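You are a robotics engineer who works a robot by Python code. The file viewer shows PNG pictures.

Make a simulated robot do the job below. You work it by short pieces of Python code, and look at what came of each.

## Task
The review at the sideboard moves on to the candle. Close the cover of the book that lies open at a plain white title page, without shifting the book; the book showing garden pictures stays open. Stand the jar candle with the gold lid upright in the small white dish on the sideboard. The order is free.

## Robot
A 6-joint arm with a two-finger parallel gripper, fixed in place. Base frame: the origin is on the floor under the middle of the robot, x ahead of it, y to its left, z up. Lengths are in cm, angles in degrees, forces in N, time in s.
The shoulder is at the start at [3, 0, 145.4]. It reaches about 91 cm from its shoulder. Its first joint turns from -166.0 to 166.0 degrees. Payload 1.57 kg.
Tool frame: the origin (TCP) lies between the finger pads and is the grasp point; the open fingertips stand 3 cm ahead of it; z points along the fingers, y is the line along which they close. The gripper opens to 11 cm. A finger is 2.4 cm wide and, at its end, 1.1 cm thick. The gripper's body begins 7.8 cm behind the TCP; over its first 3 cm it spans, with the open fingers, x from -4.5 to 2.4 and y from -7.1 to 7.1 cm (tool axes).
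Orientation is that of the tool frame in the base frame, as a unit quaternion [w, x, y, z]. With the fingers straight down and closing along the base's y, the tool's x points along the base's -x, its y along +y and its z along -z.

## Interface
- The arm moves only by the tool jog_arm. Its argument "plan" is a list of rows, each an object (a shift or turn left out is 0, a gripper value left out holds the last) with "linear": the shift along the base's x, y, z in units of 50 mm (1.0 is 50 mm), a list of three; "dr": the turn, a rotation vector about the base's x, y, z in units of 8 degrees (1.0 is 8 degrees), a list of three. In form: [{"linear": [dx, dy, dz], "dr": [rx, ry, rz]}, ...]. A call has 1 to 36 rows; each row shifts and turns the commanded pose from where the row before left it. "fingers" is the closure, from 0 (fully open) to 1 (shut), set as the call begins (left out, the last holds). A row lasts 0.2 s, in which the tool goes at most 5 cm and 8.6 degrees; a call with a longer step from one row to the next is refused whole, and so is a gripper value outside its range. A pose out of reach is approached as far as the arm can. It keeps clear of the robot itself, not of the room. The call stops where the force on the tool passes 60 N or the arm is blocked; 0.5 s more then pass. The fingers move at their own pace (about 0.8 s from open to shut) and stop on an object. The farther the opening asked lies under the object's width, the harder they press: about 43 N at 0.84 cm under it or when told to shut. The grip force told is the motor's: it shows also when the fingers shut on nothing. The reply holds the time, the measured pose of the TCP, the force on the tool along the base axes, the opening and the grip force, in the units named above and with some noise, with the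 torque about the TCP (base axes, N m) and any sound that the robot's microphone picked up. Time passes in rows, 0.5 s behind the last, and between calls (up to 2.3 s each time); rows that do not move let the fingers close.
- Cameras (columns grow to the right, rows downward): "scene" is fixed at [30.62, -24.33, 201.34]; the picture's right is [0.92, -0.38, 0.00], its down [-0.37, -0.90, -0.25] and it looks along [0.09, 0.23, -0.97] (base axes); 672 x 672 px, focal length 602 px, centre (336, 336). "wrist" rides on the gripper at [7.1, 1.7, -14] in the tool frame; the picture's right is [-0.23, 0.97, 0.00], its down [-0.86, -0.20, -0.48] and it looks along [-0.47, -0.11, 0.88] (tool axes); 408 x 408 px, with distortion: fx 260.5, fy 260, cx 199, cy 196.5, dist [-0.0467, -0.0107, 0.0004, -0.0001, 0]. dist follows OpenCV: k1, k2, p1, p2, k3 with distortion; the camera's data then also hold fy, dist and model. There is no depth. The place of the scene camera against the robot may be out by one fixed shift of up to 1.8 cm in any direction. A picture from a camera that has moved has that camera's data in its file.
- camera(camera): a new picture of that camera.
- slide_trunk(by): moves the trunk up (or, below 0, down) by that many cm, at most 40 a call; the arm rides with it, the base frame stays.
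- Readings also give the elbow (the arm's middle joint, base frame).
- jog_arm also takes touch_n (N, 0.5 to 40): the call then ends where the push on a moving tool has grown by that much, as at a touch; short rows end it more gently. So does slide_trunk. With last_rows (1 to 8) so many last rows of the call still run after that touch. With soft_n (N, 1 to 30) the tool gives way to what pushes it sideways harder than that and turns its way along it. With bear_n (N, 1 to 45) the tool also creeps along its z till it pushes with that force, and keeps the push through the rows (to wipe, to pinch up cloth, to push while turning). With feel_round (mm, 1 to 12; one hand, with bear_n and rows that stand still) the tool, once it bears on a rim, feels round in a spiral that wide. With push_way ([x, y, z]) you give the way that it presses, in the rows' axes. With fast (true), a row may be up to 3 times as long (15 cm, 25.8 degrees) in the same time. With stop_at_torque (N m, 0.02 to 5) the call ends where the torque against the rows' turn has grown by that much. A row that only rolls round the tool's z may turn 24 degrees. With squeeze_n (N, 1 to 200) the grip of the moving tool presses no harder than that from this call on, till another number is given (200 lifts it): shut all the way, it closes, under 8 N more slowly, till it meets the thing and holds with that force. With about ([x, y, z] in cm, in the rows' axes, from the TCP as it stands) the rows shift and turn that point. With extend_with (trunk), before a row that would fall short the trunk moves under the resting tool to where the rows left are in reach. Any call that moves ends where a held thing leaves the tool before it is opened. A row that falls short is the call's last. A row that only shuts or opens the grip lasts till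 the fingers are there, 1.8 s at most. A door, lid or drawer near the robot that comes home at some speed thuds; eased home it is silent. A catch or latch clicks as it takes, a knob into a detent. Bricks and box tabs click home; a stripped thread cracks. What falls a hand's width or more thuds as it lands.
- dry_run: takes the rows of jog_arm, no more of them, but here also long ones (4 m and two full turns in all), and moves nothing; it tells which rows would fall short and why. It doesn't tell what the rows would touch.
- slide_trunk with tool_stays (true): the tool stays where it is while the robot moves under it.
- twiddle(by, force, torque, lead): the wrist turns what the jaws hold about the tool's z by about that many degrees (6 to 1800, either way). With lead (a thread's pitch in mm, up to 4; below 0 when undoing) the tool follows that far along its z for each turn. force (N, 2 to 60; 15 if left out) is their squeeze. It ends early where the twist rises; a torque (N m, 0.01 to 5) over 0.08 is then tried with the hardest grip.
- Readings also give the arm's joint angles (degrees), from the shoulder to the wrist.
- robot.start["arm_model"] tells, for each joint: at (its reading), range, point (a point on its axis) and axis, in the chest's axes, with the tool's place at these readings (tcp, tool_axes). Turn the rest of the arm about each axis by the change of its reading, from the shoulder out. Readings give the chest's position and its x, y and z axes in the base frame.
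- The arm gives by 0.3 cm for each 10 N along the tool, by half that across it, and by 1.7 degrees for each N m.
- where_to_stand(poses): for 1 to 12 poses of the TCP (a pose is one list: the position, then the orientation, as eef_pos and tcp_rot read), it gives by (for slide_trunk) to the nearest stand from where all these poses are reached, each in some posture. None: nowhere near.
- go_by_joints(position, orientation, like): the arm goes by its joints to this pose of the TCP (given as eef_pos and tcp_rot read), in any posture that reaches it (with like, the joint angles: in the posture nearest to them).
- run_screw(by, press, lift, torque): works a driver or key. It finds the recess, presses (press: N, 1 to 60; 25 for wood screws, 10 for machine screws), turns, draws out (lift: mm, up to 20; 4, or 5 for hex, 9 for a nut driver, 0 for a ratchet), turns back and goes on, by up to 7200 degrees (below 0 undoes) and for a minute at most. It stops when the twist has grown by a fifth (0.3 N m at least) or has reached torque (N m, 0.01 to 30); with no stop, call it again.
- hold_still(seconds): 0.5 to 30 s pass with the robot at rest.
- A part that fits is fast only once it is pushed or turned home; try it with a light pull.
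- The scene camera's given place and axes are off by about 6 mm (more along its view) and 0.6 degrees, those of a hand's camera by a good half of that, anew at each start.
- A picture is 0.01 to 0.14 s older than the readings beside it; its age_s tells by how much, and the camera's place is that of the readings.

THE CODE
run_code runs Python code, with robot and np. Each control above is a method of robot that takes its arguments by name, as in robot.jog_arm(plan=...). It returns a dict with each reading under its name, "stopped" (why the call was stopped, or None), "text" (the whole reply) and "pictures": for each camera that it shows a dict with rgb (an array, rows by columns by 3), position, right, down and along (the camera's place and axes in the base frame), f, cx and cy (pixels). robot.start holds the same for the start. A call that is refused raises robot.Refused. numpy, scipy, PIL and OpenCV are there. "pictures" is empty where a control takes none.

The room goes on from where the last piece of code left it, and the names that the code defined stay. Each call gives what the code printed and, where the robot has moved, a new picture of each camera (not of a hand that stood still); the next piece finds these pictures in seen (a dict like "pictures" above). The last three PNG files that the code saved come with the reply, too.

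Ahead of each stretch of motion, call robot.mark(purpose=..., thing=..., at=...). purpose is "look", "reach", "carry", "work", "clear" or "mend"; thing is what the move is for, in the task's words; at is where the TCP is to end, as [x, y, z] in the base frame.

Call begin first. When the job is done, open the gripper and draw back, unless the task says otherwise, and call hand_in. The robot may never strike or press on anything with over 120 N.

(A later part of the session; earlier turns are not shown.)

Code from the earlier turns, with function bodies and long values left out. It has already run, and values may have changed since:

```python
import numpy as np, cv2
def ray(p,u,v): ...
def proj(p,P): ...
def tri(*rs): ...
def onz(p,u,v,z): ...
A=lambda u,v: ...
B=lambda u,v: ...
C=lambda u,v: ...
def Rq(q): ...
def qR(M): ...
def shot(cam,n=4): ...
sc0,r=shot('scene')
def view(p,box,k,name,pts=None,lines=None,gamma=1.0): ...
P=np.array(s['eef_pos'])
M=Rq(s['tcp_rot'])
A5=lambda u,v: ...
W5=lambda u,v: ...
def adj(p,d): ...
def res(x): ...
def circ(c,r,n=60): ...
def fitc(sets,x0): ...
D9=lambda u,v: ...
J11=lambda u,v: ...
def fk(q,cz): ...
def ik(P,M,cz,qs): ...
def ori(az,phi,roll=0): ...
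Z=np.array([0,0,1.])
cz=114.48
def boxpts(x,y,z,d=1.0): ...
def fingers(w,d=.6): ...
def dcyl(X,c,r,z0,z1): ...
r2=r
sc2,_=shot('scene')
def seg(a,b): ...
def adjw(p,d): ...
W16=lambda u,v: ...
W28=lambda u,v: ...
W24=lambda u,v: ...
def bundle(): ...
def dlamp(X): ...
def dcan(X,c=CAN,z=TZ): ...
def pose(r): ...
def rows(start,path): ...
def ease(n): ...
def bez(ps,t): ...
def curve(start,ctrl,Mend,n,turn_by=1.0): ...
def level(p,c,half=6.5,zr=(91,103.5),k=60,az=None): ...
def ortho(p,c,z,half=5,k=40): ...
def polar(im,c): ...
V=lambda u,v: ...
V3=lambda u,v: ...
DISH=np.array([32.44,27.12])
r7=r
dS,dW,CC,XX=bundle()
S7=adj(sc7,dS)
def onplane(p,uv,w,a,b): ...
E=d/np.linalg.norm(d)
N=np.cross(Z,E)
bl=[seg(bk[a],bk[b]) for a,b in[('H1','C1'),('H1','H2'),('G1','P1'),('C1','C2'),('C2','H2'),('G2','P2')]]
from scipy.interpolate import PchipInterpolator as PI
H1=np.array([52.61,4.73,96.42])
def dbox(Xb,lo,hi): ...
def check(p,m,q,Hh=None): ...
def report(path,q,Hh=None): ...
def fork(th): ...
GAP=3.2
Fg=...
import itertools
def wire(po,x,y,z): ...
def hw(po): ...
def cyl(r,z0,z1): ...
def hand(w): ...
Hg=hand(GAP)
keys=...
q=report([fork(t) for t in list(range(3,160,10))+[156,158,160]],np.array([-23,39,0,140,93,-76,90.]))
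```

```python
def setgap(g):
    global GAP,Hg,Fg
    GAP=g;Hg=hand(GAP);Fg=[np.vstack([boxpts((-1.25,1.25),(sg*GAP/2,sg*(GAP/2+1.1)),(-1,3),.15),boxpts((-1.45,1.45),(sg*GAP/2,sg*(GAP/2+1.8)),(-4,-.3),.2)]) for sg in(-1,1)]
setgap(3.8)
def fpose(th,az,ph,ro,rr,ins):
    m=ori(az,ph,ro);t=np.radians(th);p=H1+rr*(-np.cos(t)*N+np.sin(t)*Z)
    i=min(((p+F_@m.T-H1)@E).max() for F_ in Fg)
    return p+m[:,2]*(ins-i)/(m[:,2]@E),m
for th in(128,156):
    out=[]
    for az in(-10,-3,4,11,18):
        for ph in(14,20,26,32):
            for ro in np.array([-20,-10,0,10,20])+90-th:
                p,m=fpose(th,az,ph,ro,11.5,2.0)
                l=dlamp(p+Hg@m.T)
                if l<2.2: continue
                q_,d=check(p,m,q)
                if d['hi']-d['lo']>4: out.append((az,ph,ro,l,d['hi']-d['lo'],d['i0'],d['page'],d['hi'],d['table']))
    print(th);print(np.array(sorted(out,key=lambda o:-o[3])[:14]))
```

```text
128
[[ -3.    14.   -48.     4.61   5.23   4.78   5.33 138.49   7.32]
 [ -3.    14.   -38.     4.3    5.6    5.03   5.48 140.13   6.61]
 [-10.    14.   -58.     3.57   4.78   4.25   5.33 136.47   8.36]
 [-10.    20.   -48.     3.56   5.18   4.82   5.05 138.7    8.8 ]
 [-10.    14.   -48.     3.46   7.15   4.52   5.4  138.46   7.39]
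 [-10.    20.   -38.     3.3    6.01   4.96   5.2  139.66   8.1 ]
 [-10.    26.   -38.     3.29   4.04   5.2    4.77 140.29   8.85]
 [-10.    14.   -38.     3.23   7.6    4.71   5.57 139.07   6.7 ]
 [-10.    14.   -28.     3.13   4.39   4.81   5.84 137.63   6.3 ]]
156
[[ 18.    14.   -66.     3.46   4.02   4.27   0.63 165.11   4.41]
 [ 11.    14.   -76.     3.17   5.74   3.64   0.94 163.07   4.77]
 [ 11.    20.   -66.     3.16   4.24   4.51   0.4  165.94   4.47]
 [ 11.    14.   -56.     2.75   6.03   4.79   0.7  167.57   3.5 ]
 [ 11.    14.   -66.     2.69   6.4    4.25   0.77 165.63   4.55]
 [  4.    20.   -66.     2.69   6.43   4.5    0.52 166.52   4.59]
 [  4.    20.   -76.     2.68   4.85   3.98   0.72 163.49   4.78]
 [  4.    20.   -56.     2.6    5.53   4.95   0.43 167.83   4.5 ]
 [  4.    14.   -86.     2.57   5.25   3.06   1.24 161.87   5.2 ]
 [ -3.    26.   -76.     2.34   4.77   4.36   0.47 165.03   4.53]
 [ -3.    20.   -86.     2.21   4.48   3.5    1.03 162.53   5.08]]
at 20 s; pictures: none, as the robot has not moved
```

```python
keys=np.array([[3,-44,20,80,11.5,2.2],[45,-37,19,42,11.5,2.6],[90,-24,16,0,11.5,2.5],[128,-7,15,-40,11.5,2.0],[156,5,19,-64,11.5,1.9]])
KF=PI(keys[:,0],keys[:,1:])
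fork=lambda th:fpose(th,*KF(th))
st=pose(r7);h=st[1][:,2]*[1,1,0];h/=np.linalg.norm(h)
Pr=st[0]-7.5*h+8*Z
p1=curve(st,[Pr],st[1],6)
q=report(p1,np.array(r7['joint angles']),hand(11))
Pf,Mf=fork(3)
def travel(st,n=22):
    o=[]
    for t in ease(n):
        p=bez([st[0],[25,20,109.5],[31,10,106],Pf-9*Mf[:,2]+[.5,.5,-1],Pf],t)
        u=min(1,t/.85)
        m=ori(-22+(-44+22)*(1-(1-u)**2),34.6+(20-34.6)*u,80*(3*u*u-2*u**3))
        o.append((p,m))
    return o
print();q=report(travel(p1[-1]),q)
print();q=report([fork(t) for t in np.linspace(3,156,18)],q)
```

```text
[30.83 27.77 99.96] lo=nan hi=nan i0=-27.6 i1=-29.3 page=27.0 lamp=10.6 can=1.2 table=5.0 trunk=14.2 [-75.  32. 126. 131. -71.  -6.]
[ 29.58  28.28 101.4 ] lo=nan hi=nan i0=-28.9 i1=-30.6 page=28.5 lamp=12.4 can=1.2 table=6.4 trunk=14.2 [-77.  30. 126. 134. -74.  -7.]
[ 28.03  28.91 103.18] lo=nan hi=nan i0=-30.4 i1=-32.2 page=30.4 lamp=14.7 can=1.3 table=8.2 trunk=14.5 [-80.  27. 125. 139. -77.  -9.]
[ 26.49  29.53 104.96] lo=nan hi=nan i0=-32.0 i1=-33.7 page=32.4 lamp=17.0 can=2.4 table=10.0 trunk=14.8 [-82.  25. 124. 143. -80. -10.]
[ 25.23  30.04 106.4 ] lo=nan hi=nan i0=-33.2 i1=-35.0 page=34.0 lamp=19.0 can=3.8 table=11.4 trunk=15.0 [-84.  23. 123. 147. -83. -11.]
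[ 24.56  30.32 107.18] lo=nan hi=nan i0=-33.9 i1=-35.7 page=34.9 lamp=20.0 can=4.6 table=12.2 trunk=15.1 [-85.  23. 122. 149. -84. -11.]

[ 24.6   29.66 107.32] lo=nan hi=nan i0=-33.5 i1=-35.2 page=35.4 lamp=19.6 can=2.9 table=12.4 trunk=16.7 [-85.  22. 123. 149. -85. -10.]
[ 24.68  28.66 107.5 ] lo=nan hi=nan i0=-32.8 i1=-34.3 page=34.9 lamp=19.3 can=2.6 table=12.5 trunk=16.2 [-85.  22. 124. 149. -86.  -9.]
[ 24.85  27.35 107.67] lo=nan hi=nan i0=-31.8 i1=-33.2 page=34.1 lamp=18.8 can=2.5 table=12.7 trunk=15.7 [-84.  21. 125. 150. -86.  -7.]
[ 25.15  25.78 107.79] lo=nan hi=nan i0=-30.7 i1=-31.8 page=33.2 lamp=18.2 can=2.6 table=12.7 trunk=14.9 [-84.  20. 127. 150. -87.  -3.]
[ 25.59  23.98 107.82] lo=nan hi=nan i0=-29.3 i1=-30.1 page=32.1 lamp=17.5 can=2.7 table=12.6 trunk=14.1 [-82.  19. 129. 150. -87.   2.]
[ 26.21  22.01 107.71] lo=nan hi=nan i0=-27.6 i1=-28.1 page=30.7 lamp=16.7 can=2.9 table=12.4 trunk=13.2 [-81.  18. 132. 149. -87.   8.]
[ 27.01  19.9  107.44] lo=nan hi=nan i0=-25.9 i1=-25.9 page=28.8 lamp=15.9 can=3.5 table=11.9 trunk=12.2 [-78.  18. 134. 148. -87.  16.]
[ 28.01  17.71 106.99] lo=nan hi=nan i0=-23.8 i1=-23.4 page=26.6 lamp=15.2 can=4.9 table=11.2 trunk=11.3 [-76.  18. 137. 146. -86.  25.]
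[ 29.2   15.49 106.36] lo=nan hi=nan i0=-21.6 i1=-20.8 page=24.4 lamp=14.6 can=6.2 table=10.4 trunk=10.6 [-72.  19. 139. 143. -84.  35.]
[ 30.54  13.27 105.58] lo=nan hi=nan i0=-19.3 i1=-18.1 page=22.0 lamp=14.3 can=5.0 table=9.4 trunk=10.2 [-68.  20. 141. 139. -83.  46.]
[ 32.01  11.09 104.66] lo=nan hi=nan i0=-16.9 i1=-15.4 page=19.6 lamp=14.3 can=3.1 table=8.4 trunk=9.4 [-64.  22. 143. 134. -81.  58.]
[ 33.57   8.99 103.66] lo=nan hi=nan i0=-14.5 i1=-12.8 page=17.3 lamp=14.4 can=1.7 table=7.3 trunk=8.9 [-59.  24. 144. 128. -80.  69.]
[ 35.16   6.99 102.61] lo=nan hi=nan i0=-12.1 i1=-10.3 page=15.3 lamp=14.3 can=1.4 table=6.3 trunk=8.6 [-54.  27. 145. 123. -80.  80.]
[ 36.75   5.12 101.57] lo=nan hi=nan i0=-9.7 i1=-7.9 page=13.5 lamp=12.4 can=1.9 table=5.3 trunk=8.6 [-50.  30. 145. 117. -80.  89.]
[ 38.28   3.4  100.58] lo=nan hi=nan i0=-7.4 i1=-5.6 page=12.1 lamp=11.0 can=2.2 table=4.3 trunk=9.2 [-45.  33. 144. 113. -81.  97.]
[39.71  1.84 99.68] lo=nan hi=nan i0=-5.3 i1=-3.6 page=11.0 lamp=9.7 can=2.9 table=3.5 trunk=8.8 [-41.  36. 144. 108. -82. 102.]
[41.01  0.44 98.9 ] lo=nan hi=nan i0=-3.4 i1=-1.7 page=10.3 lamp=8.8 can=4.4 table=2.9 trunk=8.5 [-37.  39. 143. 104. -83. 106.]
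[42.15 -0.78 98.26] lo=nan hi=nan i0=-1.7 i1=-0.0 page=10.0 lamp=8.2 can=4.9 table=2.3 trunk=8.4 [-34.  40. 142. 101. -84. 107.]
[43.11 -1.81 97.77] lo=nan hi=10.6 i0=-0.3 i1=1.4 page=10.0 lamp=7.8 can=5.0 table=2.0 trunk=8.4 [-31.  41. 141.  98. -84. 107.]
[43.87 -2.65 97.41] lo=-4.6 hi=8.7 i0=0.8 i1=2.5 page=10.0 lamp=7.6 can=5.1 table=1.8 trunk=8.3 [-28.  42. 141.  96. -84. 107.]
[44.43 -3.28 97.17] lo=-4.3 hi=7.3 i0=1.7 i1=3.3 page=10.0 lamp=7.6 can=5.2 table=1.8 trunk=8.3 [-27.  43. 140.  94. -84. 107.]
[44.79 -3.68 97.03] lo=-4.0 hi=6.5 i0=2.2 i1=3.9 page=10.0 lamp=7.6 can=5.3 table=1.7 trunk=8.3 [-26.  43. 140.  93. -84. 107.]

[44.79 -3.68 97.03] lo=-4.0 hi=6.5 i0=2.2 i1=3.9 page=10.0 lamp=7.6 can=5.3 table=1.7 trunk=8.3 [-26.  43. 140.  93. -84. 107.]
[44.96 -3.52 98.81] lo=5.0 hi=15.9 i0=2.3 i1=3.9 page=9.9 lamp=8.2 can=6.3 table=3.0 trunk=9.2 [-25.  39. 141.  92. -83.  96.]
[ 45.29  -3.13 100.55] lo=14.1 hi=25.6 i0=2.4 i1=3.9 page=9.7 lamp=8.8 can=7.3 table=4.5 trunk=10.2 [-26.  36. 142.  91. -82.  85.]
[ 45.76  -2.51 102.21] lo=23.3 hi=35.4 i0=2.5 i1=3.7 page=9.6 lamp=9.3 can=8.2 table=6.1 trunk=11.4 [-26.  32. 142.  91. -81.  74.]
[ 46.36  -1.69 103.74] lo=32.3 hi=45.5 i0=2.6 i1=3.5 page=9.5 lamp=9.4 can=8.1 table=7.7 trunk=12.6 [-26.  29. 142.  90. -80.  62.]
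[ 47.06  -0.68 105.1 ] lo=41.3 hi=55.7 i0=2.6 i1=3.2 page=9.6 lamp=9.4 can=7.6 table=9.2 trunk=13.7 [-27.  27. 142.  89. -78.  51.]
[ 47.86   0.47 106.26] lo=50.3 hi=65.9 i0=2.6 i1=2.7 page=9.6 lamp=9.4 can=7.1 table=10.1 trunk=14.6 [-28.  26. 141.  88. -78.  40.]
[ 48.96   1.59 107.1 ] lo=59.2 hi=74.8 i0=2.9 i1=2.6 page=9.7 lamp=9.3 can=6.8 table=10.2 trunk=15.3 [-28.  25. 140.  86. -77.  30.]
[ 50.27   2.72 107.64] lo=69.7 hi=83.8 i0=3.3 i1=2.6 page=9.7 lamp=9.0 can=6.8 table=10.2 trunk=15.8 [-27.  25. 138.  83. -76.  21.]
[ 51.69   3.9  107.89] lo=80.5 hi=93.0 i0=3.8 i1=2.5 page=9.6 lamp=8.1 can=7.1 table=10.1 trunk=16.1 [-27.  26. 137.  80. -75.  11.]
[ 53.16   5.11 107.86] lo=91.6 hi=102.3 i0=4.2 i1=2.5 page=9.4 lamp=7.0 can=7.9 table=9.8 trunk=16.3 [-26.  27. 135.  76. -74.   2.]
[ 54.63   6.35 107.55] lo=103.0 hi=111.8 i0=4.6 i1=2.4 page=8.6 lamp=5.8 can=9.2 table=9.0 trunk=16.3 [-25.  28. 134.  70. -73.  -6.]
[ 56.07   7.58 106.97] lo=114.3 hi=121.7 i0=4.8 i1=2.2 page=7.6 lamp=4.8 can=8.9 table=8.2 trunk=16.1 [-24.  30. 132.  64. -72. -15.]
[ 57.2    8.82 106.19] lo=124.3 hi=131.3 i0=4.9 i1=2.1 page=6.5 lamp=4.2 can=8.6 table=7.6 trunk=15.8 [-23.  32. 131.  58. -72. -23.]
[ 58.12   9.97 105.2 ] lo=133.8 hi=140.8 i0=4.9 i1=2.0 page=5.3 lamp=3.7 can=8.4 table=6.9 trunk=15.4 [-22.  34. 130.  51. -72. -29.]
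[ 58.94  10.98 103.97] lo=142.8 hi=149.6 i0=4.8 i1=1.9 page=3.9 lamp=3.6 can=8.3 table=6.4 trunk=15.3 [-20.  36. 129.  45. -71. -36.]
[ 59.62  11.82 102.54] lo=151.6 hi=158.2 i0=4.6 i1=1.9 page=2.3 lamp=3.3 can=8.6 table=6.1 trunk=15.4 [-19.  38. 128.  39. -69. -43.]
[ 60.15  12.47 100.96] lo=159.9 hi=166.7 i0=4.5 i1=1.9 page=0.6 lamp=2.7 can=9.2 table=4.7 trunk=15.5 [-17.  39. 127.  32. -67. -49.]
at 20 s; pictures: none, as the robot has not moved
```

```python
def travel(st,c1,c2,back,u0,n=22):
    o=[]
    for t in ease(n):
        p=bez([st[0],c1,c2,Pf-back*Mf[:,2]+[0,0,-.6],Pf],t)
        u=min(1,t/.88);v=np.clip((t-u0)/(.9-u0),0,1)
        o.append((p,ori(-22+(-44+22)*(1-(1-u)**2),34.6+(20-34.6)*u*u*(3-2*u),80*(3*v*v-2*v**3))))
    return o
out=[]
for c1 in([23,21,110],[23,21,113]):
  for c2 in([31,9,108],[31,9,112],[29,9,112],[32,8,114]):
    for back in(7,10):
      for u0 in(0,.15):
        q=np.array([-85,23,0,122,149,-84,-11.]);mx=0;dc=99
        for p,m in travel(p1[-1],c1,c2,back,u0):
            q,_=ik(p,m,cz,q);mx=max(mx,q[3]);dc=min(dc,dcan(p+Hg@m.T,DISH,93.3))
        print(c1,c2,back,u0,round(mx,1),round(dc,1))
```

```text
[23, 21, 110] [31, 9, 108] 7 0 146.1 2.0
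[23, 21, 110] [31, 9, 108] 7 0.15 146.1 1.9
[23, 21, 110] [31, 9, 108] 10 0 146.0 2.0
[23, 21, 110] [31, 9, 108] 10 0.15 146.0 1.9
[23, 21, 110] [31, 9, 112] 7 0 146.2 2.9
[23, 21, 110] [31, 9, 112] 7 0.15 146.2 2.6
[23, 21, 110] [31, 9, 112] 10 0 146.2 2.9
[23, 21, 110] [31, 9, 112] 10 0.15 146.2 2.7
[23, 21, 110] [29, 9, 112] 7 0 146.9 2.9
[23, 21, 110] [29, 9, 112] 7 0.15 146.9 2.8
[23, 21, 110] [29, 9, 112] 10 0 146.8 2.9
[23, 21, 110] [29, 9, 112] 10 0.15 146.8 2.8
[23, 21, 110] [32, 8, 114] 7 0 146.4 2.9
[23, 21, 110] [32, 8, 114] 7 0.15 146.4 2.9
[23, 21, 110] [32, 8, 114] 10 0 146.3 2.9
[23, 21, 110] [32, 8, 114] 10 0.15 146.3 2.9
[23, 21, 113] [31, 9, 108] 7 0 146.2 2.3
[23, 21, 113] [31, 9, 108] 7 0.15 146.2 2.1
[23, 21, 113] [31, 9, 108] 10 0 146.0 2.3
[23, 21, 113] [31, 9, 108] 10 0.15 146.0 2.0
[23, 21, 113] [31, 9, 112] 7 0 146.3 3.1
[23, 21, 113] [31, 9, 112] 7 0.15 146.3 2.9
[23, 21, 113] [31, 9, 112] 10 0 146.2 3.1
[23, 21, 113] [31, 9, 112] 10 0.15 146.2 2.9
[23, 21, 113] [29, 9, 112] 7 0 147.0 3.1
[23, 21, 113] [29, 9, 112] 7 0.15 147.0 3.0
[23, 21, 113] [29, 9, 112] 10 0 146.9 3.1
[23, 21, 113] [29, 9, 112] 10 0.15 146.9 2.9
[23, 21, 113] [32, 8, 114] 7 0 146.4 3.1
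[23, 21, 113] [32, 8, 114] 7 0.15 146.4 3.1
[23, 21, 113] [32, 8, 114] 10 0 146.3 3.1
[23, 21, 113] [32, 8, 114] 10 0.15 146.3 3.1
at 20 s; pictures: none, as the robot has not moved
```

```python
args=([24,21,111],[32,10.5,113],7,0)
q=np.array([-85,23,0,122,149,-84,-11.]);mx=0;dc=99
for p,m in travel(p1[-1],*args):
    q,_=ik(p,m,cz,q);mx=max(mx,q[3]);dc=min(dc,dcan(p+Hg@m.T,DISH,93.3))
print(mx,dc);report(travel(p1[-1],*args)[-6:],q)
d=robot.dry_run(plan=rows(pose(r7),p1+travel(p1[-1],*args)))['text'];print(d)
if 'every row' in d and dc>2.5:
    robot.mark(purpose='clear',thing='jar candle with the gold lid',at=Pr.tolist())
    r=robot.jog_arm(plan=rows(pose(r7),p1));print(r['text'])
    if not r['stopped']:
        robot.mark(purpose='reach',thing='cover of the book open at the title page',at=Pf.tolist())
        r=robot.jog_arm(plan=rows(p1[-1],travel(p1[-1],*args)),fingers=1-GAP/11);print(r['text']);r8=r
        print(Pf,qR(Mf))
        wr8,_=shot('wrist');W8=adjw(wr8,dW)
        view(W8,(0,0,408,300),3,'a.png',None,bl,gamma=.8)
```

```text
145.2488291556785 2.9501379286196103
[41.42 -0.17 99.54] lo=nan hi=nan i0=-2.7 i1=-1.0 page=10.5 lamp=9.0 can=5.1 table=3.5 trunk=8.9 [-35.  37. 143. 103. -83. 104.]
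[42.47 -1.31 98.59] lo=nan hi=14.2 i0=-1.1 i1=0.5 page=10.2 lamp=8.5 can=5.3 table=2.7 trunk=8.6 [-32.  39. 142. 100. -84. 106.]
[43.33 -2.21 97.89] lo=-3.6 hi=11.0 i0=0.1 i1=1.8 page=10.1 lamp=8.0 can=5.3 table=2.2 trunk=8.4 [-30.  41. 142.  97. -84. 107.]
[44.   -2.9  97.43] lo=-4.0 hi=8.8 i0=1.1 i1=2.8 page=10.1 lamp=7.7 can=5.2 table=1.9 trunk=8.3 [-28.  42. 141.  95. -84. 107.]
[44.49 -3.38 97.16] lo=-4.1 hi=7.2 i0=1.8 i1=3.4 page=10.0 lamp=7.6 can=5.2 table=1.8 trunk=8.3 [-26.  43. 140.  94. -84. 107.]
[44.79 -3.68 97.03] lo=-4.0 hi=6.5 i0=2.2 i1=3.9 page=10.0 lamp=7.6 can=5.3 table=1.7 trunk=8.3 [-26.  43. 140.  93. -84. 107.]
would fall short: row 4, 5, 6, 7, 8, 9, 10, 11, 12, 13, 14, 15, 16 (row 4: the arm would meet the robot's body; short by 2.4 cm and 0.0 degrees; another posture of the arm reaches the last pose; with extend_with the robot looks for a place from which the rows are in reach)
at 20 s; pictures: scene, wrist
```

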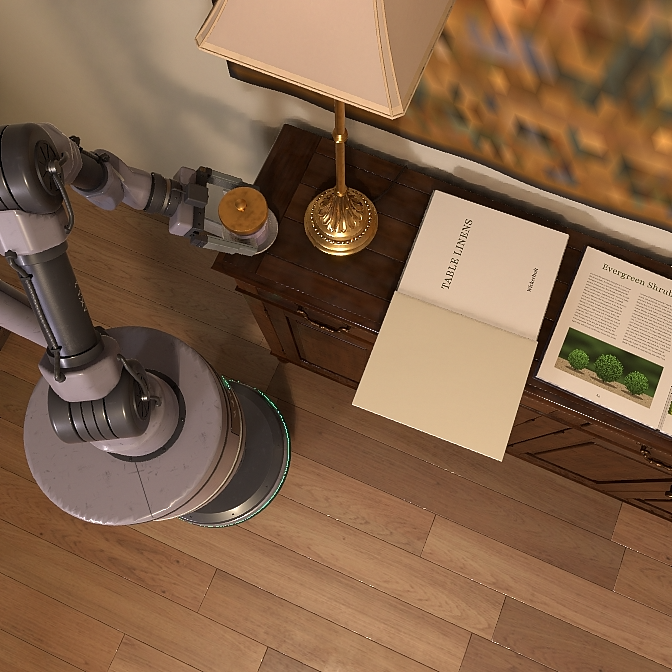

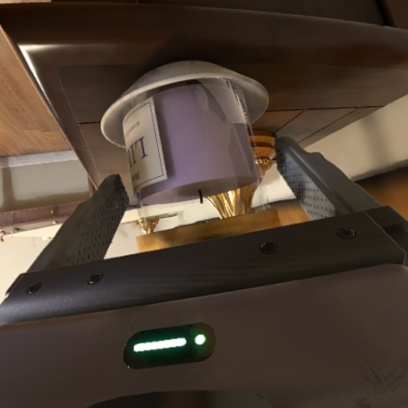

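```python
st=pose(r7);Pr=st[0]-1.5*h+10.5*Z
p1=curve(st,[Pr],st[1],6)
q=report(p1,np.array(r7['joint angles']),hand(11))
args=([30,21,112],[31.5,11,112],7,0)
p2=travel(p1[-1],*args,n=20)
print();report(p2,q)
dc=min(dcan(p+Hg@m.T,DISH,93.3) for p,m in p2)
d=robot.dry_run(plan=rows(st,p1+p2))['text'];print(d)
d2=robot.dry_run(plan=rows(st,p1[1::2]+p2[1::2]+[fork(t) for t in np.linspace(12,156,17)]))['text'];print(d2)
if 'every row' in d and 'every row' in d2 and dc>2.0:
    robot.mark(purpose='clear',thing='jar candle with the gold lid',at=Pr.tolist())
    r=robot.jog_arm(plan=rows(st,p1));print(r['text'])
    if not r['stopped']:
        robot.mark(purpose='reach',thing='cover of the book open at the title page',at=Pf.tolist())
        r=robot.jog_arm(plan=rows(p1[-1],p2),fingers=1-GAP/11);print(r['text']);r8=r
        print(Pf,qR(Mf))
        wr8,_=shot('wrist');W8=adjw(wr8,dW)
        view(W8,(0,0,408,300),3,'a.png',None,bl,gamma=.8)
```

```text
[ 31.37  27.55 100.2 ] lo=nan hi=nan i0=-27.1 i1=-28.8 page=26.4 lamp=10.2 can=1.1 table=5.2 trunk=14.4 [-74.  31. 126. 130. -71.  -6.]
[ 31.12  27.66 102.1 ] lo=nan hi=nan i0=-27.3 i1=-29.0 page=27.0 lamp=11.4 can=1.1 table=7.1 trunk=15.0 [-75.  28. 126. 132. -73.  -9.]
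[ 30.81  27.78 104.43] lo=nan hi=nan i0=-27.6 i1=-29.4 page=27.8 lamp=13.0 can=1.1 table=9.5 trunk=16.0 [-75.  25. 126. 135. -75. -12.]
[ 30.51  27.91 106.76] lo=nan hi=nan i0=-27.9 i1=-29.7 page=28.8 lamp=14.6 can=1.8 table=11.8 trunk=17.0 [-76.  22. 125. 138. -77. -15.]
[ 30.25  28.01 108.66] lo=nan hi=nan i0=-28.2 i1=-29.9 page=29.8 lamp=15.5 can=3.5 table=13.7 trunk=17.9 [-76.  19. 124. 141. -80. -17.]
[ 30.12  28.06 109.68] lo=nan hi=nan i0=-28.3 i1=-30.1 page=30.3 lamp=15.6 can=4.4 table=14.7 trunk=18.4 [-76.  18. 124. 142. -81. -19.]

[ 30.11  27.55 109.84] lo=nan hi=nan i0=-28.0 i1=-29.7 page=31.1 lamp=15.0 can=2.0 table=14.9 trunk=19.4 [-76.  17. 124. 143. -81. -18.]
[ 30.12  26.73 110.07] lo=nan hi=nan i0=-27.5 i1=-29.0 page=30.7 lamp=14.6 can=2.2 table=15.1 trunk=19.2 [-76.  17. 125. 143. -82. -17.]
[ 30.16  25.6  110.33] lo=nan hi=nan i0=-26.8 i1=-28.1 page=30.2 lamp=14.1 can=2.5 table=15.3 trunk=18.8 [-75.  16. 125. 144. -83. -15.]
[ 30.26  24.18 110.56] lo=nan hi=nan i0=-25.9 i1=-26.9 page=29.6 lamp=13.5 can=2.9 table=15.4 trunk=18.3 [-74.  15. 127. 145. -84. -11.]
[ 30.46  22.49 110.68] lo=nan hi=nan i0=-24.7 i1=-25.4 page=28.8 lamp=13.0 can=3.9 table=15.4 trunk=17.6 [-73.  14. 128. 145. -85.  -6.]
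[ 30.79  20.54 110.63] lo=nan hi=nan i0=-23.4 i1=-23.7 page=27.7 lamp=12.6 can=5.4 table=15.2 trunk=16.7 [-72.  14. 130. 145. -86.   2.]
[ 31.29  18.37 110.33] lo=nan hi=nan i0=-21.8 i1=-21.6 page=26.2 lamp=12.7 can=6.7 table=14.7 trunk=15.7 [-70.  13. 133. 144. -86.  11.]
[ 32.    16.04 109.74] lo=nan hi=nan i0=-19.9 i1=-19.2 page=24.2 lamp=12.7 can=8.2 table=13.8 trunk=14.6 [-67.  14. 136. 142. -85.  22.]
[ 32.9   13.6  108.83] lo=nan hi=nan i0=-17.7 i1=-16.7 page=21.8 lamp=13.0 can=6.2 table=12.7 trunk=13.7 [-64.  15. 138. 138. -84.  34.]
[ 34.01  11.12 107.63] lo=nan hi=nan i0=-15.4 i1=-14.0 page=19.5 lamp=13.9 can=4.3 table=11.3 trunk=12.8 [-60.  17. 141. 133. -83.  47.]
[ 35.28   8.68 106.18] lo=nan hi=nan i0=-13.0 i1=-11.4 page=17.1 lamp=14.4 can=3.3 table=9.8 trunk=11.6 [-56.  20. 143. 128. -82.  61.]
[ 36.67   6.34 104.57] lo=nan hi=nan i0=-10.4 i1=-8.8 page=14.9 lamp=13.2 can=2.9 table=8.2 trunk=10.4 [-51.  24. 144. 122. -81.  74.]
[ 38.12   4.17 102.93] lo=nan hi=nan i0=-8.0 i1=-6.3 page=13.0 lamp=11.5 can=3.0 table=6.6 trunk=9.8 [-46.  29. 145. 115. -81.  86.]
[ 39.54   2.23 101.37] lo=nan hi=nan i0=-5.6 i1=-3.9 page=11.6 lamp=10.5 can=3.1 table=5.1 trunk=9.8 [-42.  33. 144. 110. -82.  95.]
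[40.88  0.55 99.99] lo=nan hi=nan i0=-3.5 i1=-1.9 page=10.7 lamp=9.3 can=4.3 table=3.9 trunk=9.1 [-37.  36. 144. 105. -83. 102.]
[42.08 -0.84 98.87] lo=nan hi=nan i0=-1.7 i1=-0.0 page=10.3 lamp=8.6 can=5.3 table=2.9 trunk=8.7 [-34.  39. 143. 101. -83. 105.]
[43.09 -1.95 98.04] lo=nan hi=11.7 i0=-0.2 i1=1.4 page=10.1 lamp=8.1 can=5.2 table=2.3 trunk=8.5 [-30.  41. 142.  98. -84. 107.]
[43.88 -2.77 97.49] lo=-4.0 hi=9.2 i0=0.9 i1=2.6 page=10.1 lamp=7.8 can=5.2 table=1.9 trunk=8.3 [-28.  42. 141.  95. -84. 107.]
[44.45 -3.34 97.18] lo=-4.0 hi=7.4 i0=1.7 i1=3.4 page=10.0 lamp=7.6 can=5.2 table=1.8 trunk=8.3 [-27.  43. 140.  94. -84. 107.]
[44.79 -3.68 97.03] lo=-4.0 hi=6.5 i0=2.2 i1=3.9 page=10.0 lamp=7.6 can=5.3 table=1.7 trunk=8.3 [-26.  43. 140.  93. -84. 107.]
every row is in reach
every row is in reach
at 20 s; pictures: scene, wrist
```

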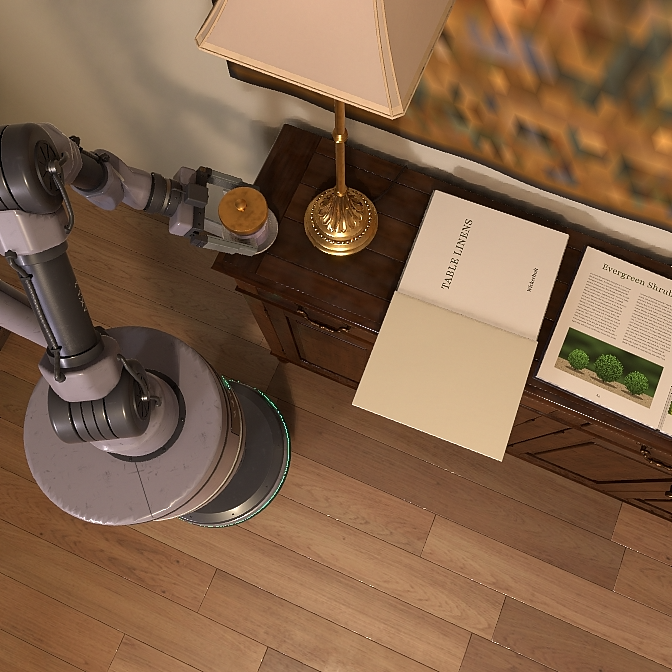

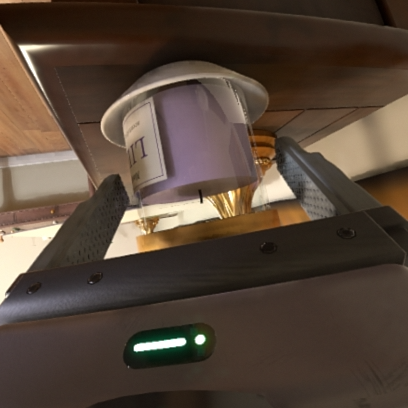

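```python
Pr=st[0]-1.5*h+11.5*Z
p1=curve(st,[Pr],st[1],7)
p2=travel(p1[-1],*args,n=20)
dc=min(dcan(p+Hg@m.T,DISH,93.3) for p,m in p2)
d=robot.dry_run(plan=rows(st,p1+p2))['text'];print(d,dc)
if 'every row' in d and dc>2.5:
    robot.mark(purpose='clear',thing='jar candle with the gold lid',at=Pr.tolist())
    r=robot.jog_arm(plan=rows(st,p1));print(r['text'])
    if not r['stopped']:
        robot.mark(purpose='reach',thing='cover of the book open at the title page',at=Pf.tolist())
        r=robot.jog_arm(plan=rows(p1[-1],p2),fingers=1-GAP/11);print(r['text']);r8=r
        print(Pf,qR(Mf))
        wr8,_=shot('wrist');W8=adjw(wr8,dW)
        view(W8,(0,0,408,300),3,'a.png',None,bl,gamma=.8)
```

```text
every row is in reach 2.8749383713361736
time_s: 21.4
eef_pos: [30.02, 28.03, 110.65]
tcp_rot: [0.454, 0.169, 0.87, -0.089]
wrist_force: [-0.3, -0.1, -0.4]
moment: [0.04, -0.02, -0.01]
width: 11.01
grip_force: 0.1
joint angles: [-76.3, 16.5, 0.0, 123.1, 143.0, -81.8, -20.0]
elbow: [6.05, 13.07, 146.37]
joints allow a turn about the tool's z of: [190.0, -150.0]
trunk travel left (down, up): [-13.7, 45.3]
chest position: [0.04, -0.02, 114.47]
chest axes: [[1.0, 0.0, 0.0001], [0.0, 1.0, 0.0001], [-0.0001, -0.0001, 1.0]]
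Traceback (most recent call last):
  File "code36", line 12, in <module>
    r=robot.jog_arm(plan=rows(p1[-1],p2),fingers=1-GAP/11);print(r['text']);r8=r
Refused: row 8 steps farther than a row can; nothing moved
at 21 s; pictures: scene, wrist
```

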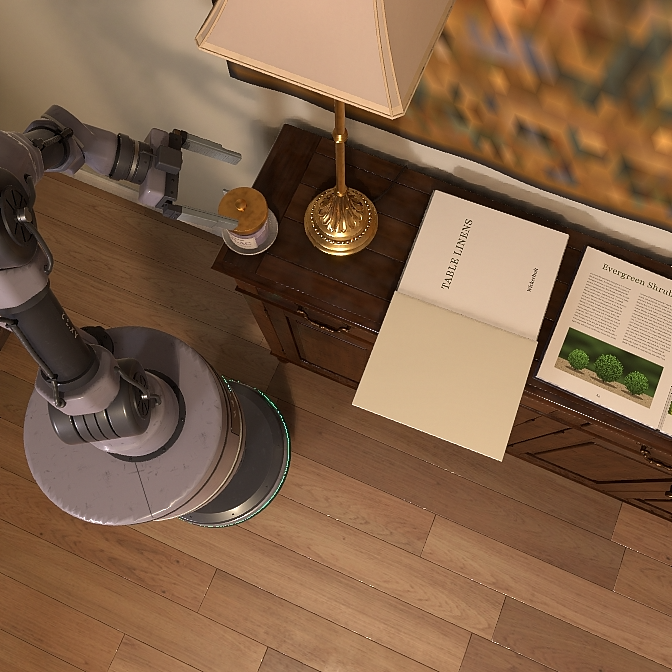

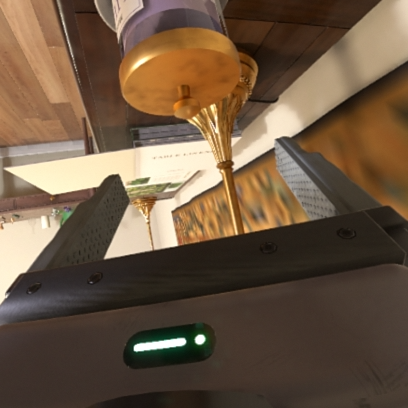

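```python
wr7b,_=shot('wrist');W7b=adjw(wr7b,dW)
view(W7b,(0,0,280,220),4,'b.png',None,bl+[circ([*DISH,102.55],4.35)],gamma=.8)
p2=travel(p1[-1],*args,n=26)
pl=rows(p1[-1],p2);print(max(np.linalg.norm(x['dr']) for x in pl)*8)
r=robot.jog_arm(plan=pl,fingers=1-GAP/11);print(r['text']);r8=r
print(Pf,qR(Mf))
wr8,_=shot('wrist');W8=adjw(wr8,dW)
view(W8,(0,0,408,300),3,'a.png',None,bl,gamma=.8)
```

```text
7.774486533640986
time_s: 27.0
eef_pos: [44.79, -3.77, 97.07]
tcp_rot: [0.545, 0.724, 0.385, 0.175]
wrist_force: [-0.6, 0.5, 0.5]
moment: [0.02, 0.01, 0.01]
width: 3.68
grip_force: 0.2
joint angles: [-25.4, 42.8, 0.0, 140.0, 93.0, -84.0, 106.8]
elbow: [26.41, 11.09, 137.16]
joints allow a turn about the tool's z of: [60.0, -280.0]
trunk travel left (down, up): [-13.7, 45.3]
chest position: [0.06, -0.02, 114.47]
chest axes: [[1.0, 0.0, -0.0001], [0.0, 1.0, 0.0001], [0.0001, -0.0001, 1.0]]
[44.79 -3.68 97.03] [0.5455036073850149, 0.7232683256904344, 0.3845685903916103, 0.17724486640549358]
code3:21: RuntimeWarning: invalid value encountered in cast
  cv2.polylines(im,[T(np.array(L)).round().astype(np.int32)],False,(0,255,255),1,cv2.LINE_AA)
at 27 s; pictures: scene, wrist, b.png, a.png
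```

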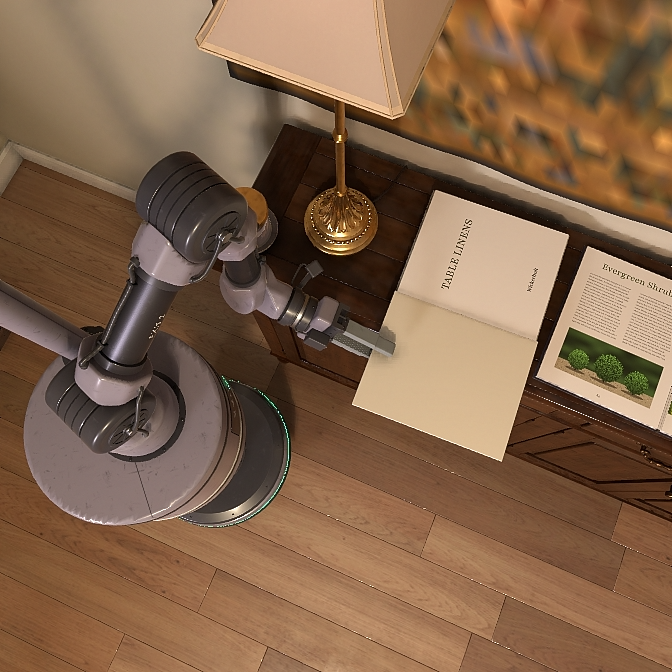

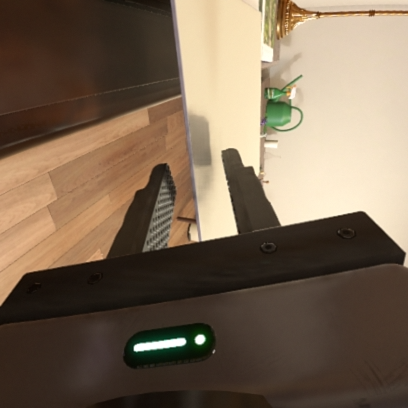

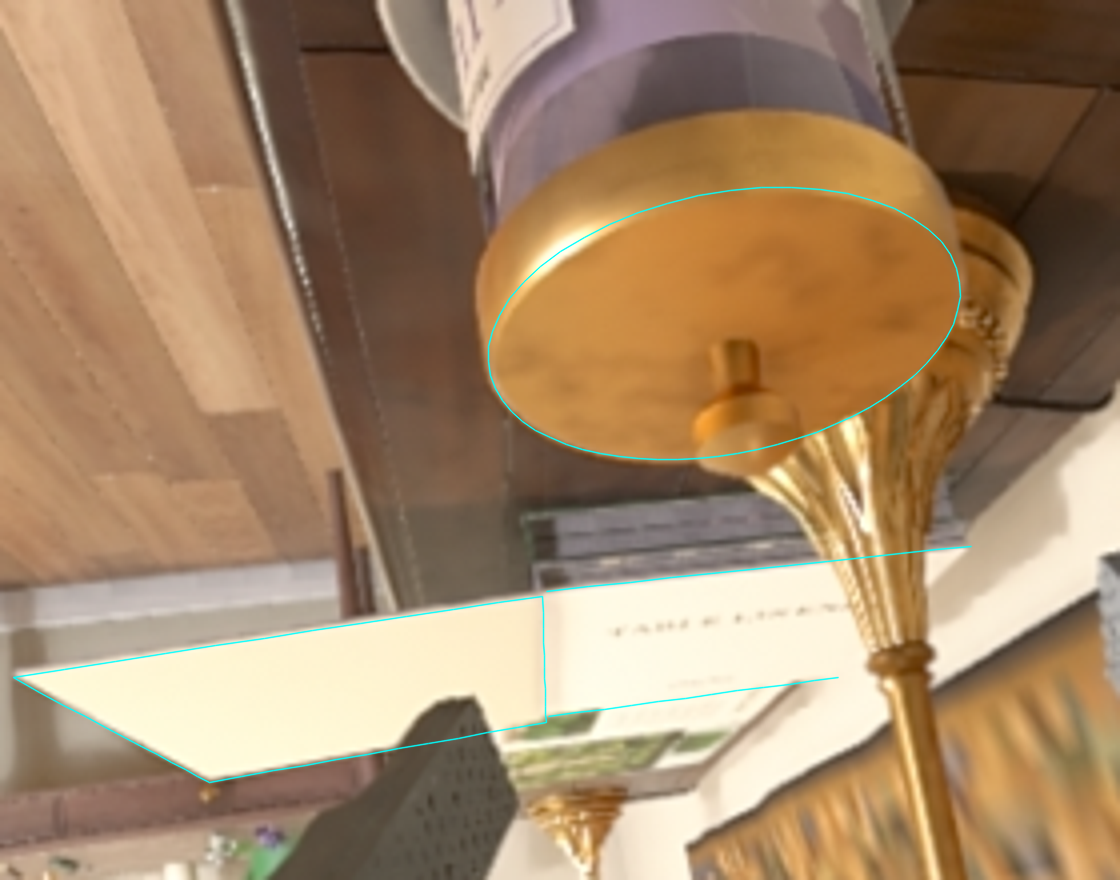

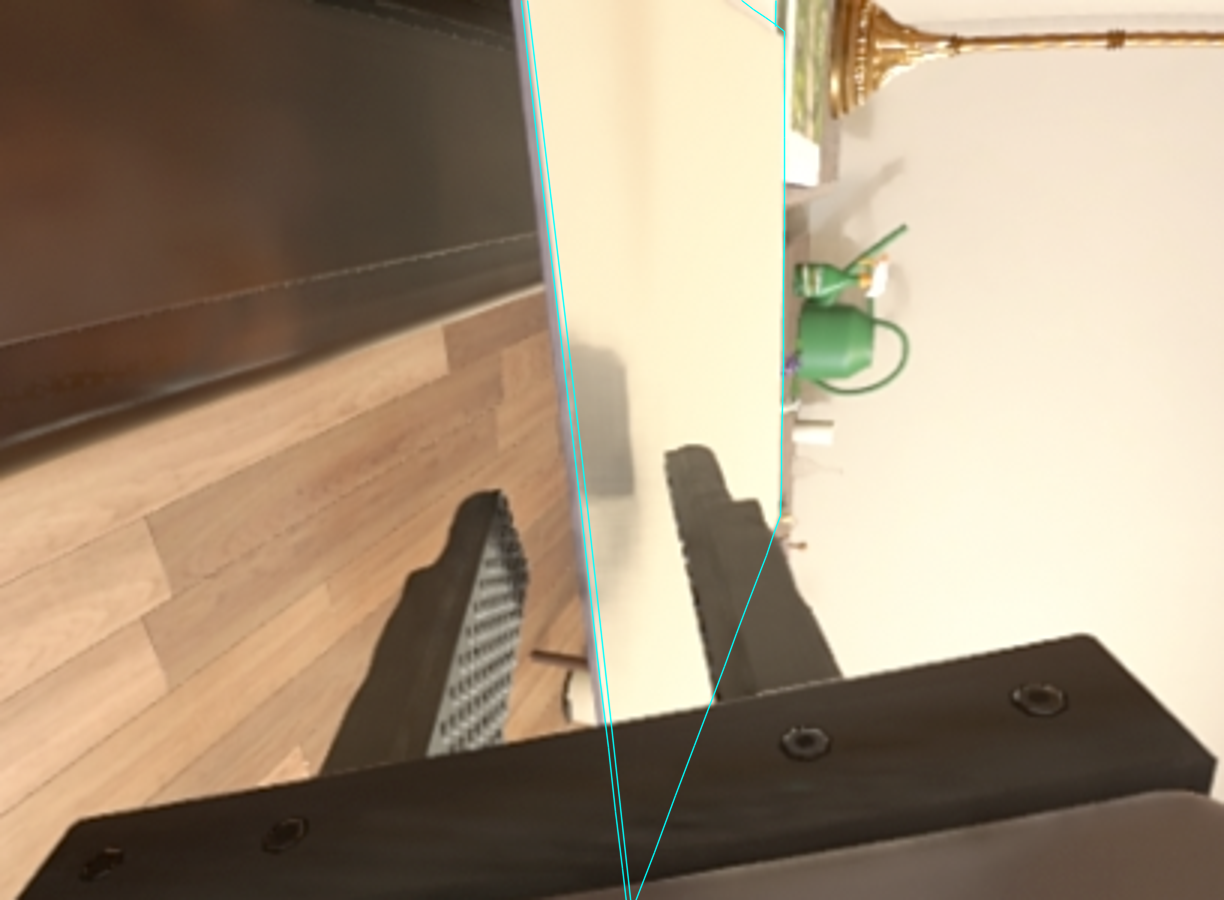

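```python
setgap(3.7)
def arc(a,b,n): return [fork(a+(b-a)*t) for t in ease(n)]
p3=arc(3,75,16);pl=rows(p2[-1],p3);print(max(np.linalg.norm(x['dr']) for x in pl)*8)
robot.mark(purpose='work',thing='cover of the book open at the title page',at=p3[-1][0].tolist())
r=robot.jog_arm(plan=pl);print(r['text']);r9=r;print(p3[-1][0])
sc9,_=shot('scene',2)
view(adj(sc9,dS),(300,150,620,450),3.5,'a.png',None,bl,gamma=.8)
```

```text
6.18555227214701
time_s: 30.7
eef_pos: [50.3, 2.59, 107.52]
tcp_rot: [0.593, 0.295, 0.746, -0.076]
wrist_force: [-0.1, -0.6, -0.3]
moment: [-0.03, -0.01, -0.03]
width: 3.68
grip_force: 0.4
joint angles: [-27.4, 25.2, 0.0, 138.5, 83.3, -76.6, 20.9]
elbow: [19.16, 8.28, 143.88]
joints allow a turn about the tool's z of: [150.0, -190.0]
trunk travel left (down, up): [-13.7, 45.3]
chest position: [0.03, -0.02, 114.47]
chest axes: [[1.0, 0.0, 0.0002], [0.0, 1.0, 0.0001], [-0.0002, -0.0001, 1.0]]
[ 50.27   2.72 107.64]
at 31 s; pictures: scene, wrist, a.png
```

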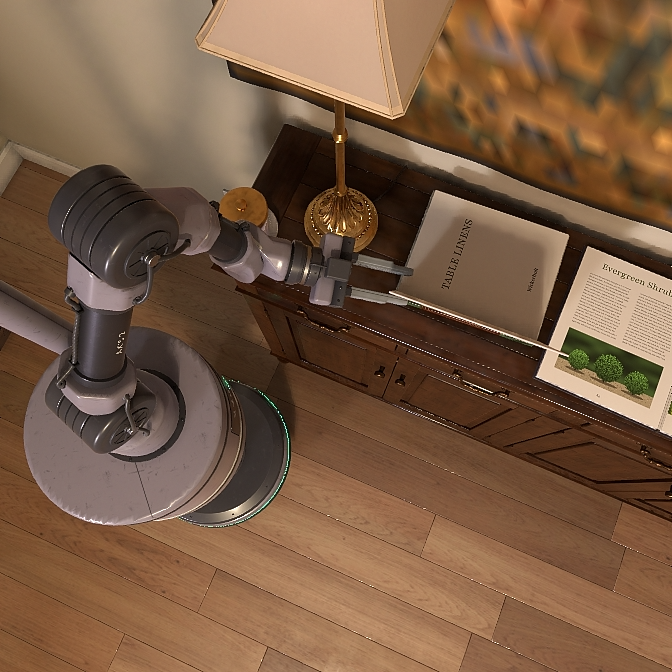

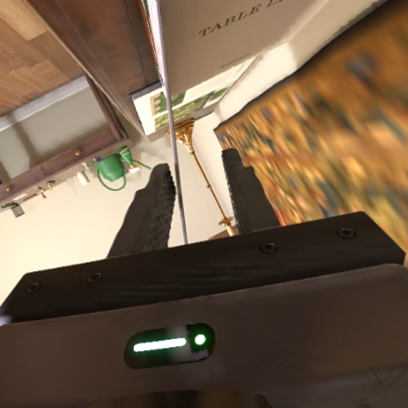

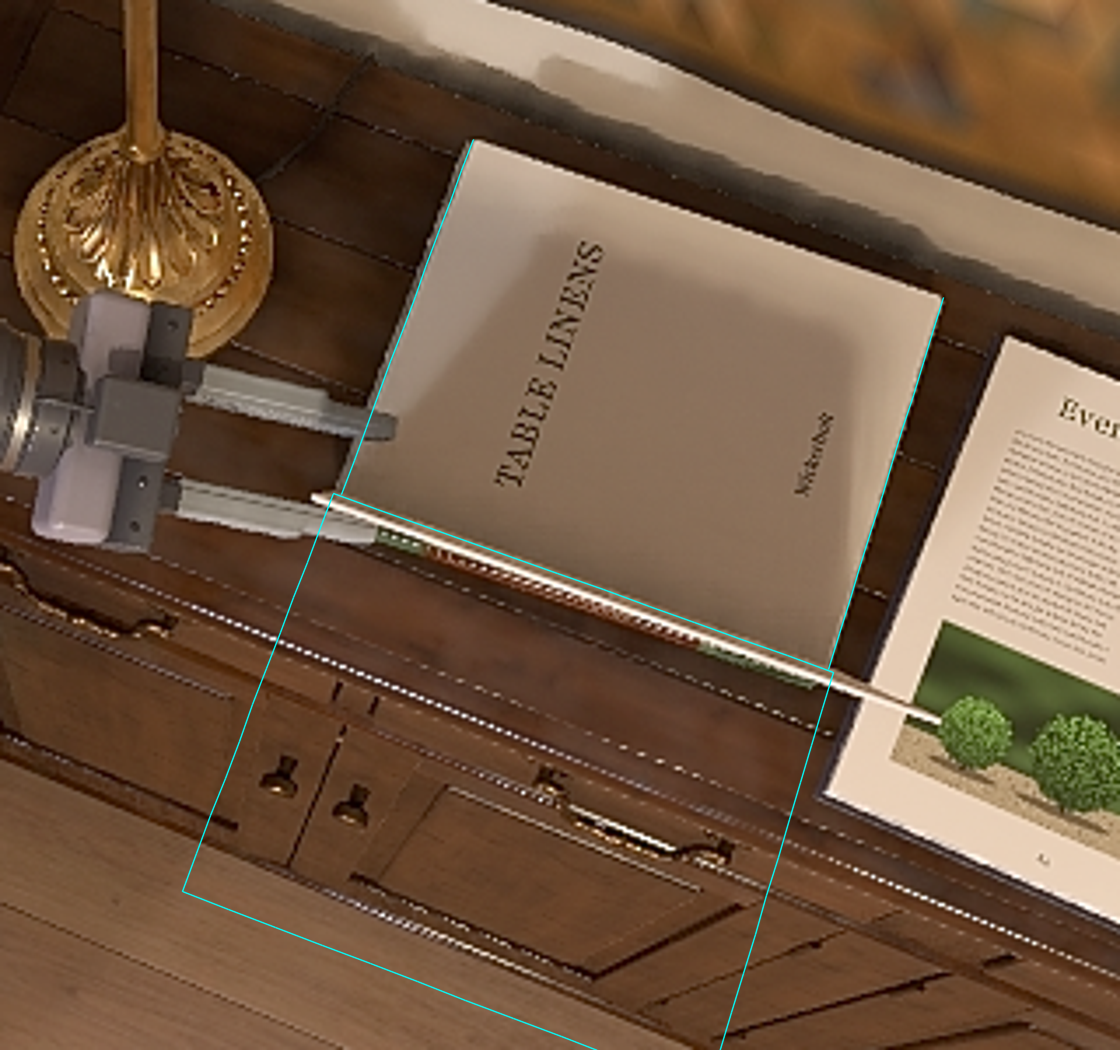

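```python
p4=arc(75,155.5,24);pl=rows(p3[-1],p4);print(max(np.linalg.norm(x['dr']) for x in pl)*8)
robot.mark(purpose='work',thing='cover of the book open at the title page',at=p4[-1][0].tolist())
r=robot.jog_arm(plan=pl);print(r['text']);r10=r;print(p4[-1][0],qR(p4[-1][1]))
sc10,_=shot('scene',2);wr10,_=shot('wrist');W10=adjw(wr10,dW)
view(adj(sc10,dS),(280,130,600,400),3.5,'a.png',None,bl[1:3]+bl[5:],gamma=.8)
pp,mm=pose(r10)
view(W10,(60,0,360,270),4,'b.png',[pp+mm@[x,y,3] for x in(-1.2,1.2) for y in(1.84,2.94)],[seg(H1+.3*E-.1*Z+2*N,H1+.3*E-.1*Z+22*N)],gamma=.7)
```

```text
5.963088642187949
time_s: 35.8
eef_pos: [60.06, 12.44, 100.9]
tcp_rot: [0.508, -0.458, 0.671, -0.285]
wrist_force: [-1.6, 1.5, -1.1]
moment: [0.04, 0.04, 0.01]
width: 3.74
grip_force: 0.6
joint angles: [-17.0, 39.4, 0.0, 126.8, 32.0, -67.8, -48.4]
elbow: [26.46, 7.43, 138.6]
joints allow a turn about the tool's z of: [220.0, -120.0]
trunk travel left (down, up): [-13.7, 45.3]
chest position: [0.05, 0.0, 114.47]
chest axes: [[1.0, 0.0, 0.0], [0.0, 1.0, -0.0001], [0.0, 0.0001, 1.0]]
[ 60.09  12.44 101.06] [0.5065242263976045, -0.4573054978200535, 0.6728819733575235, -0.28554288586190757]
at 36 s; pictures: scene, wrist, a.png, b.png
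```

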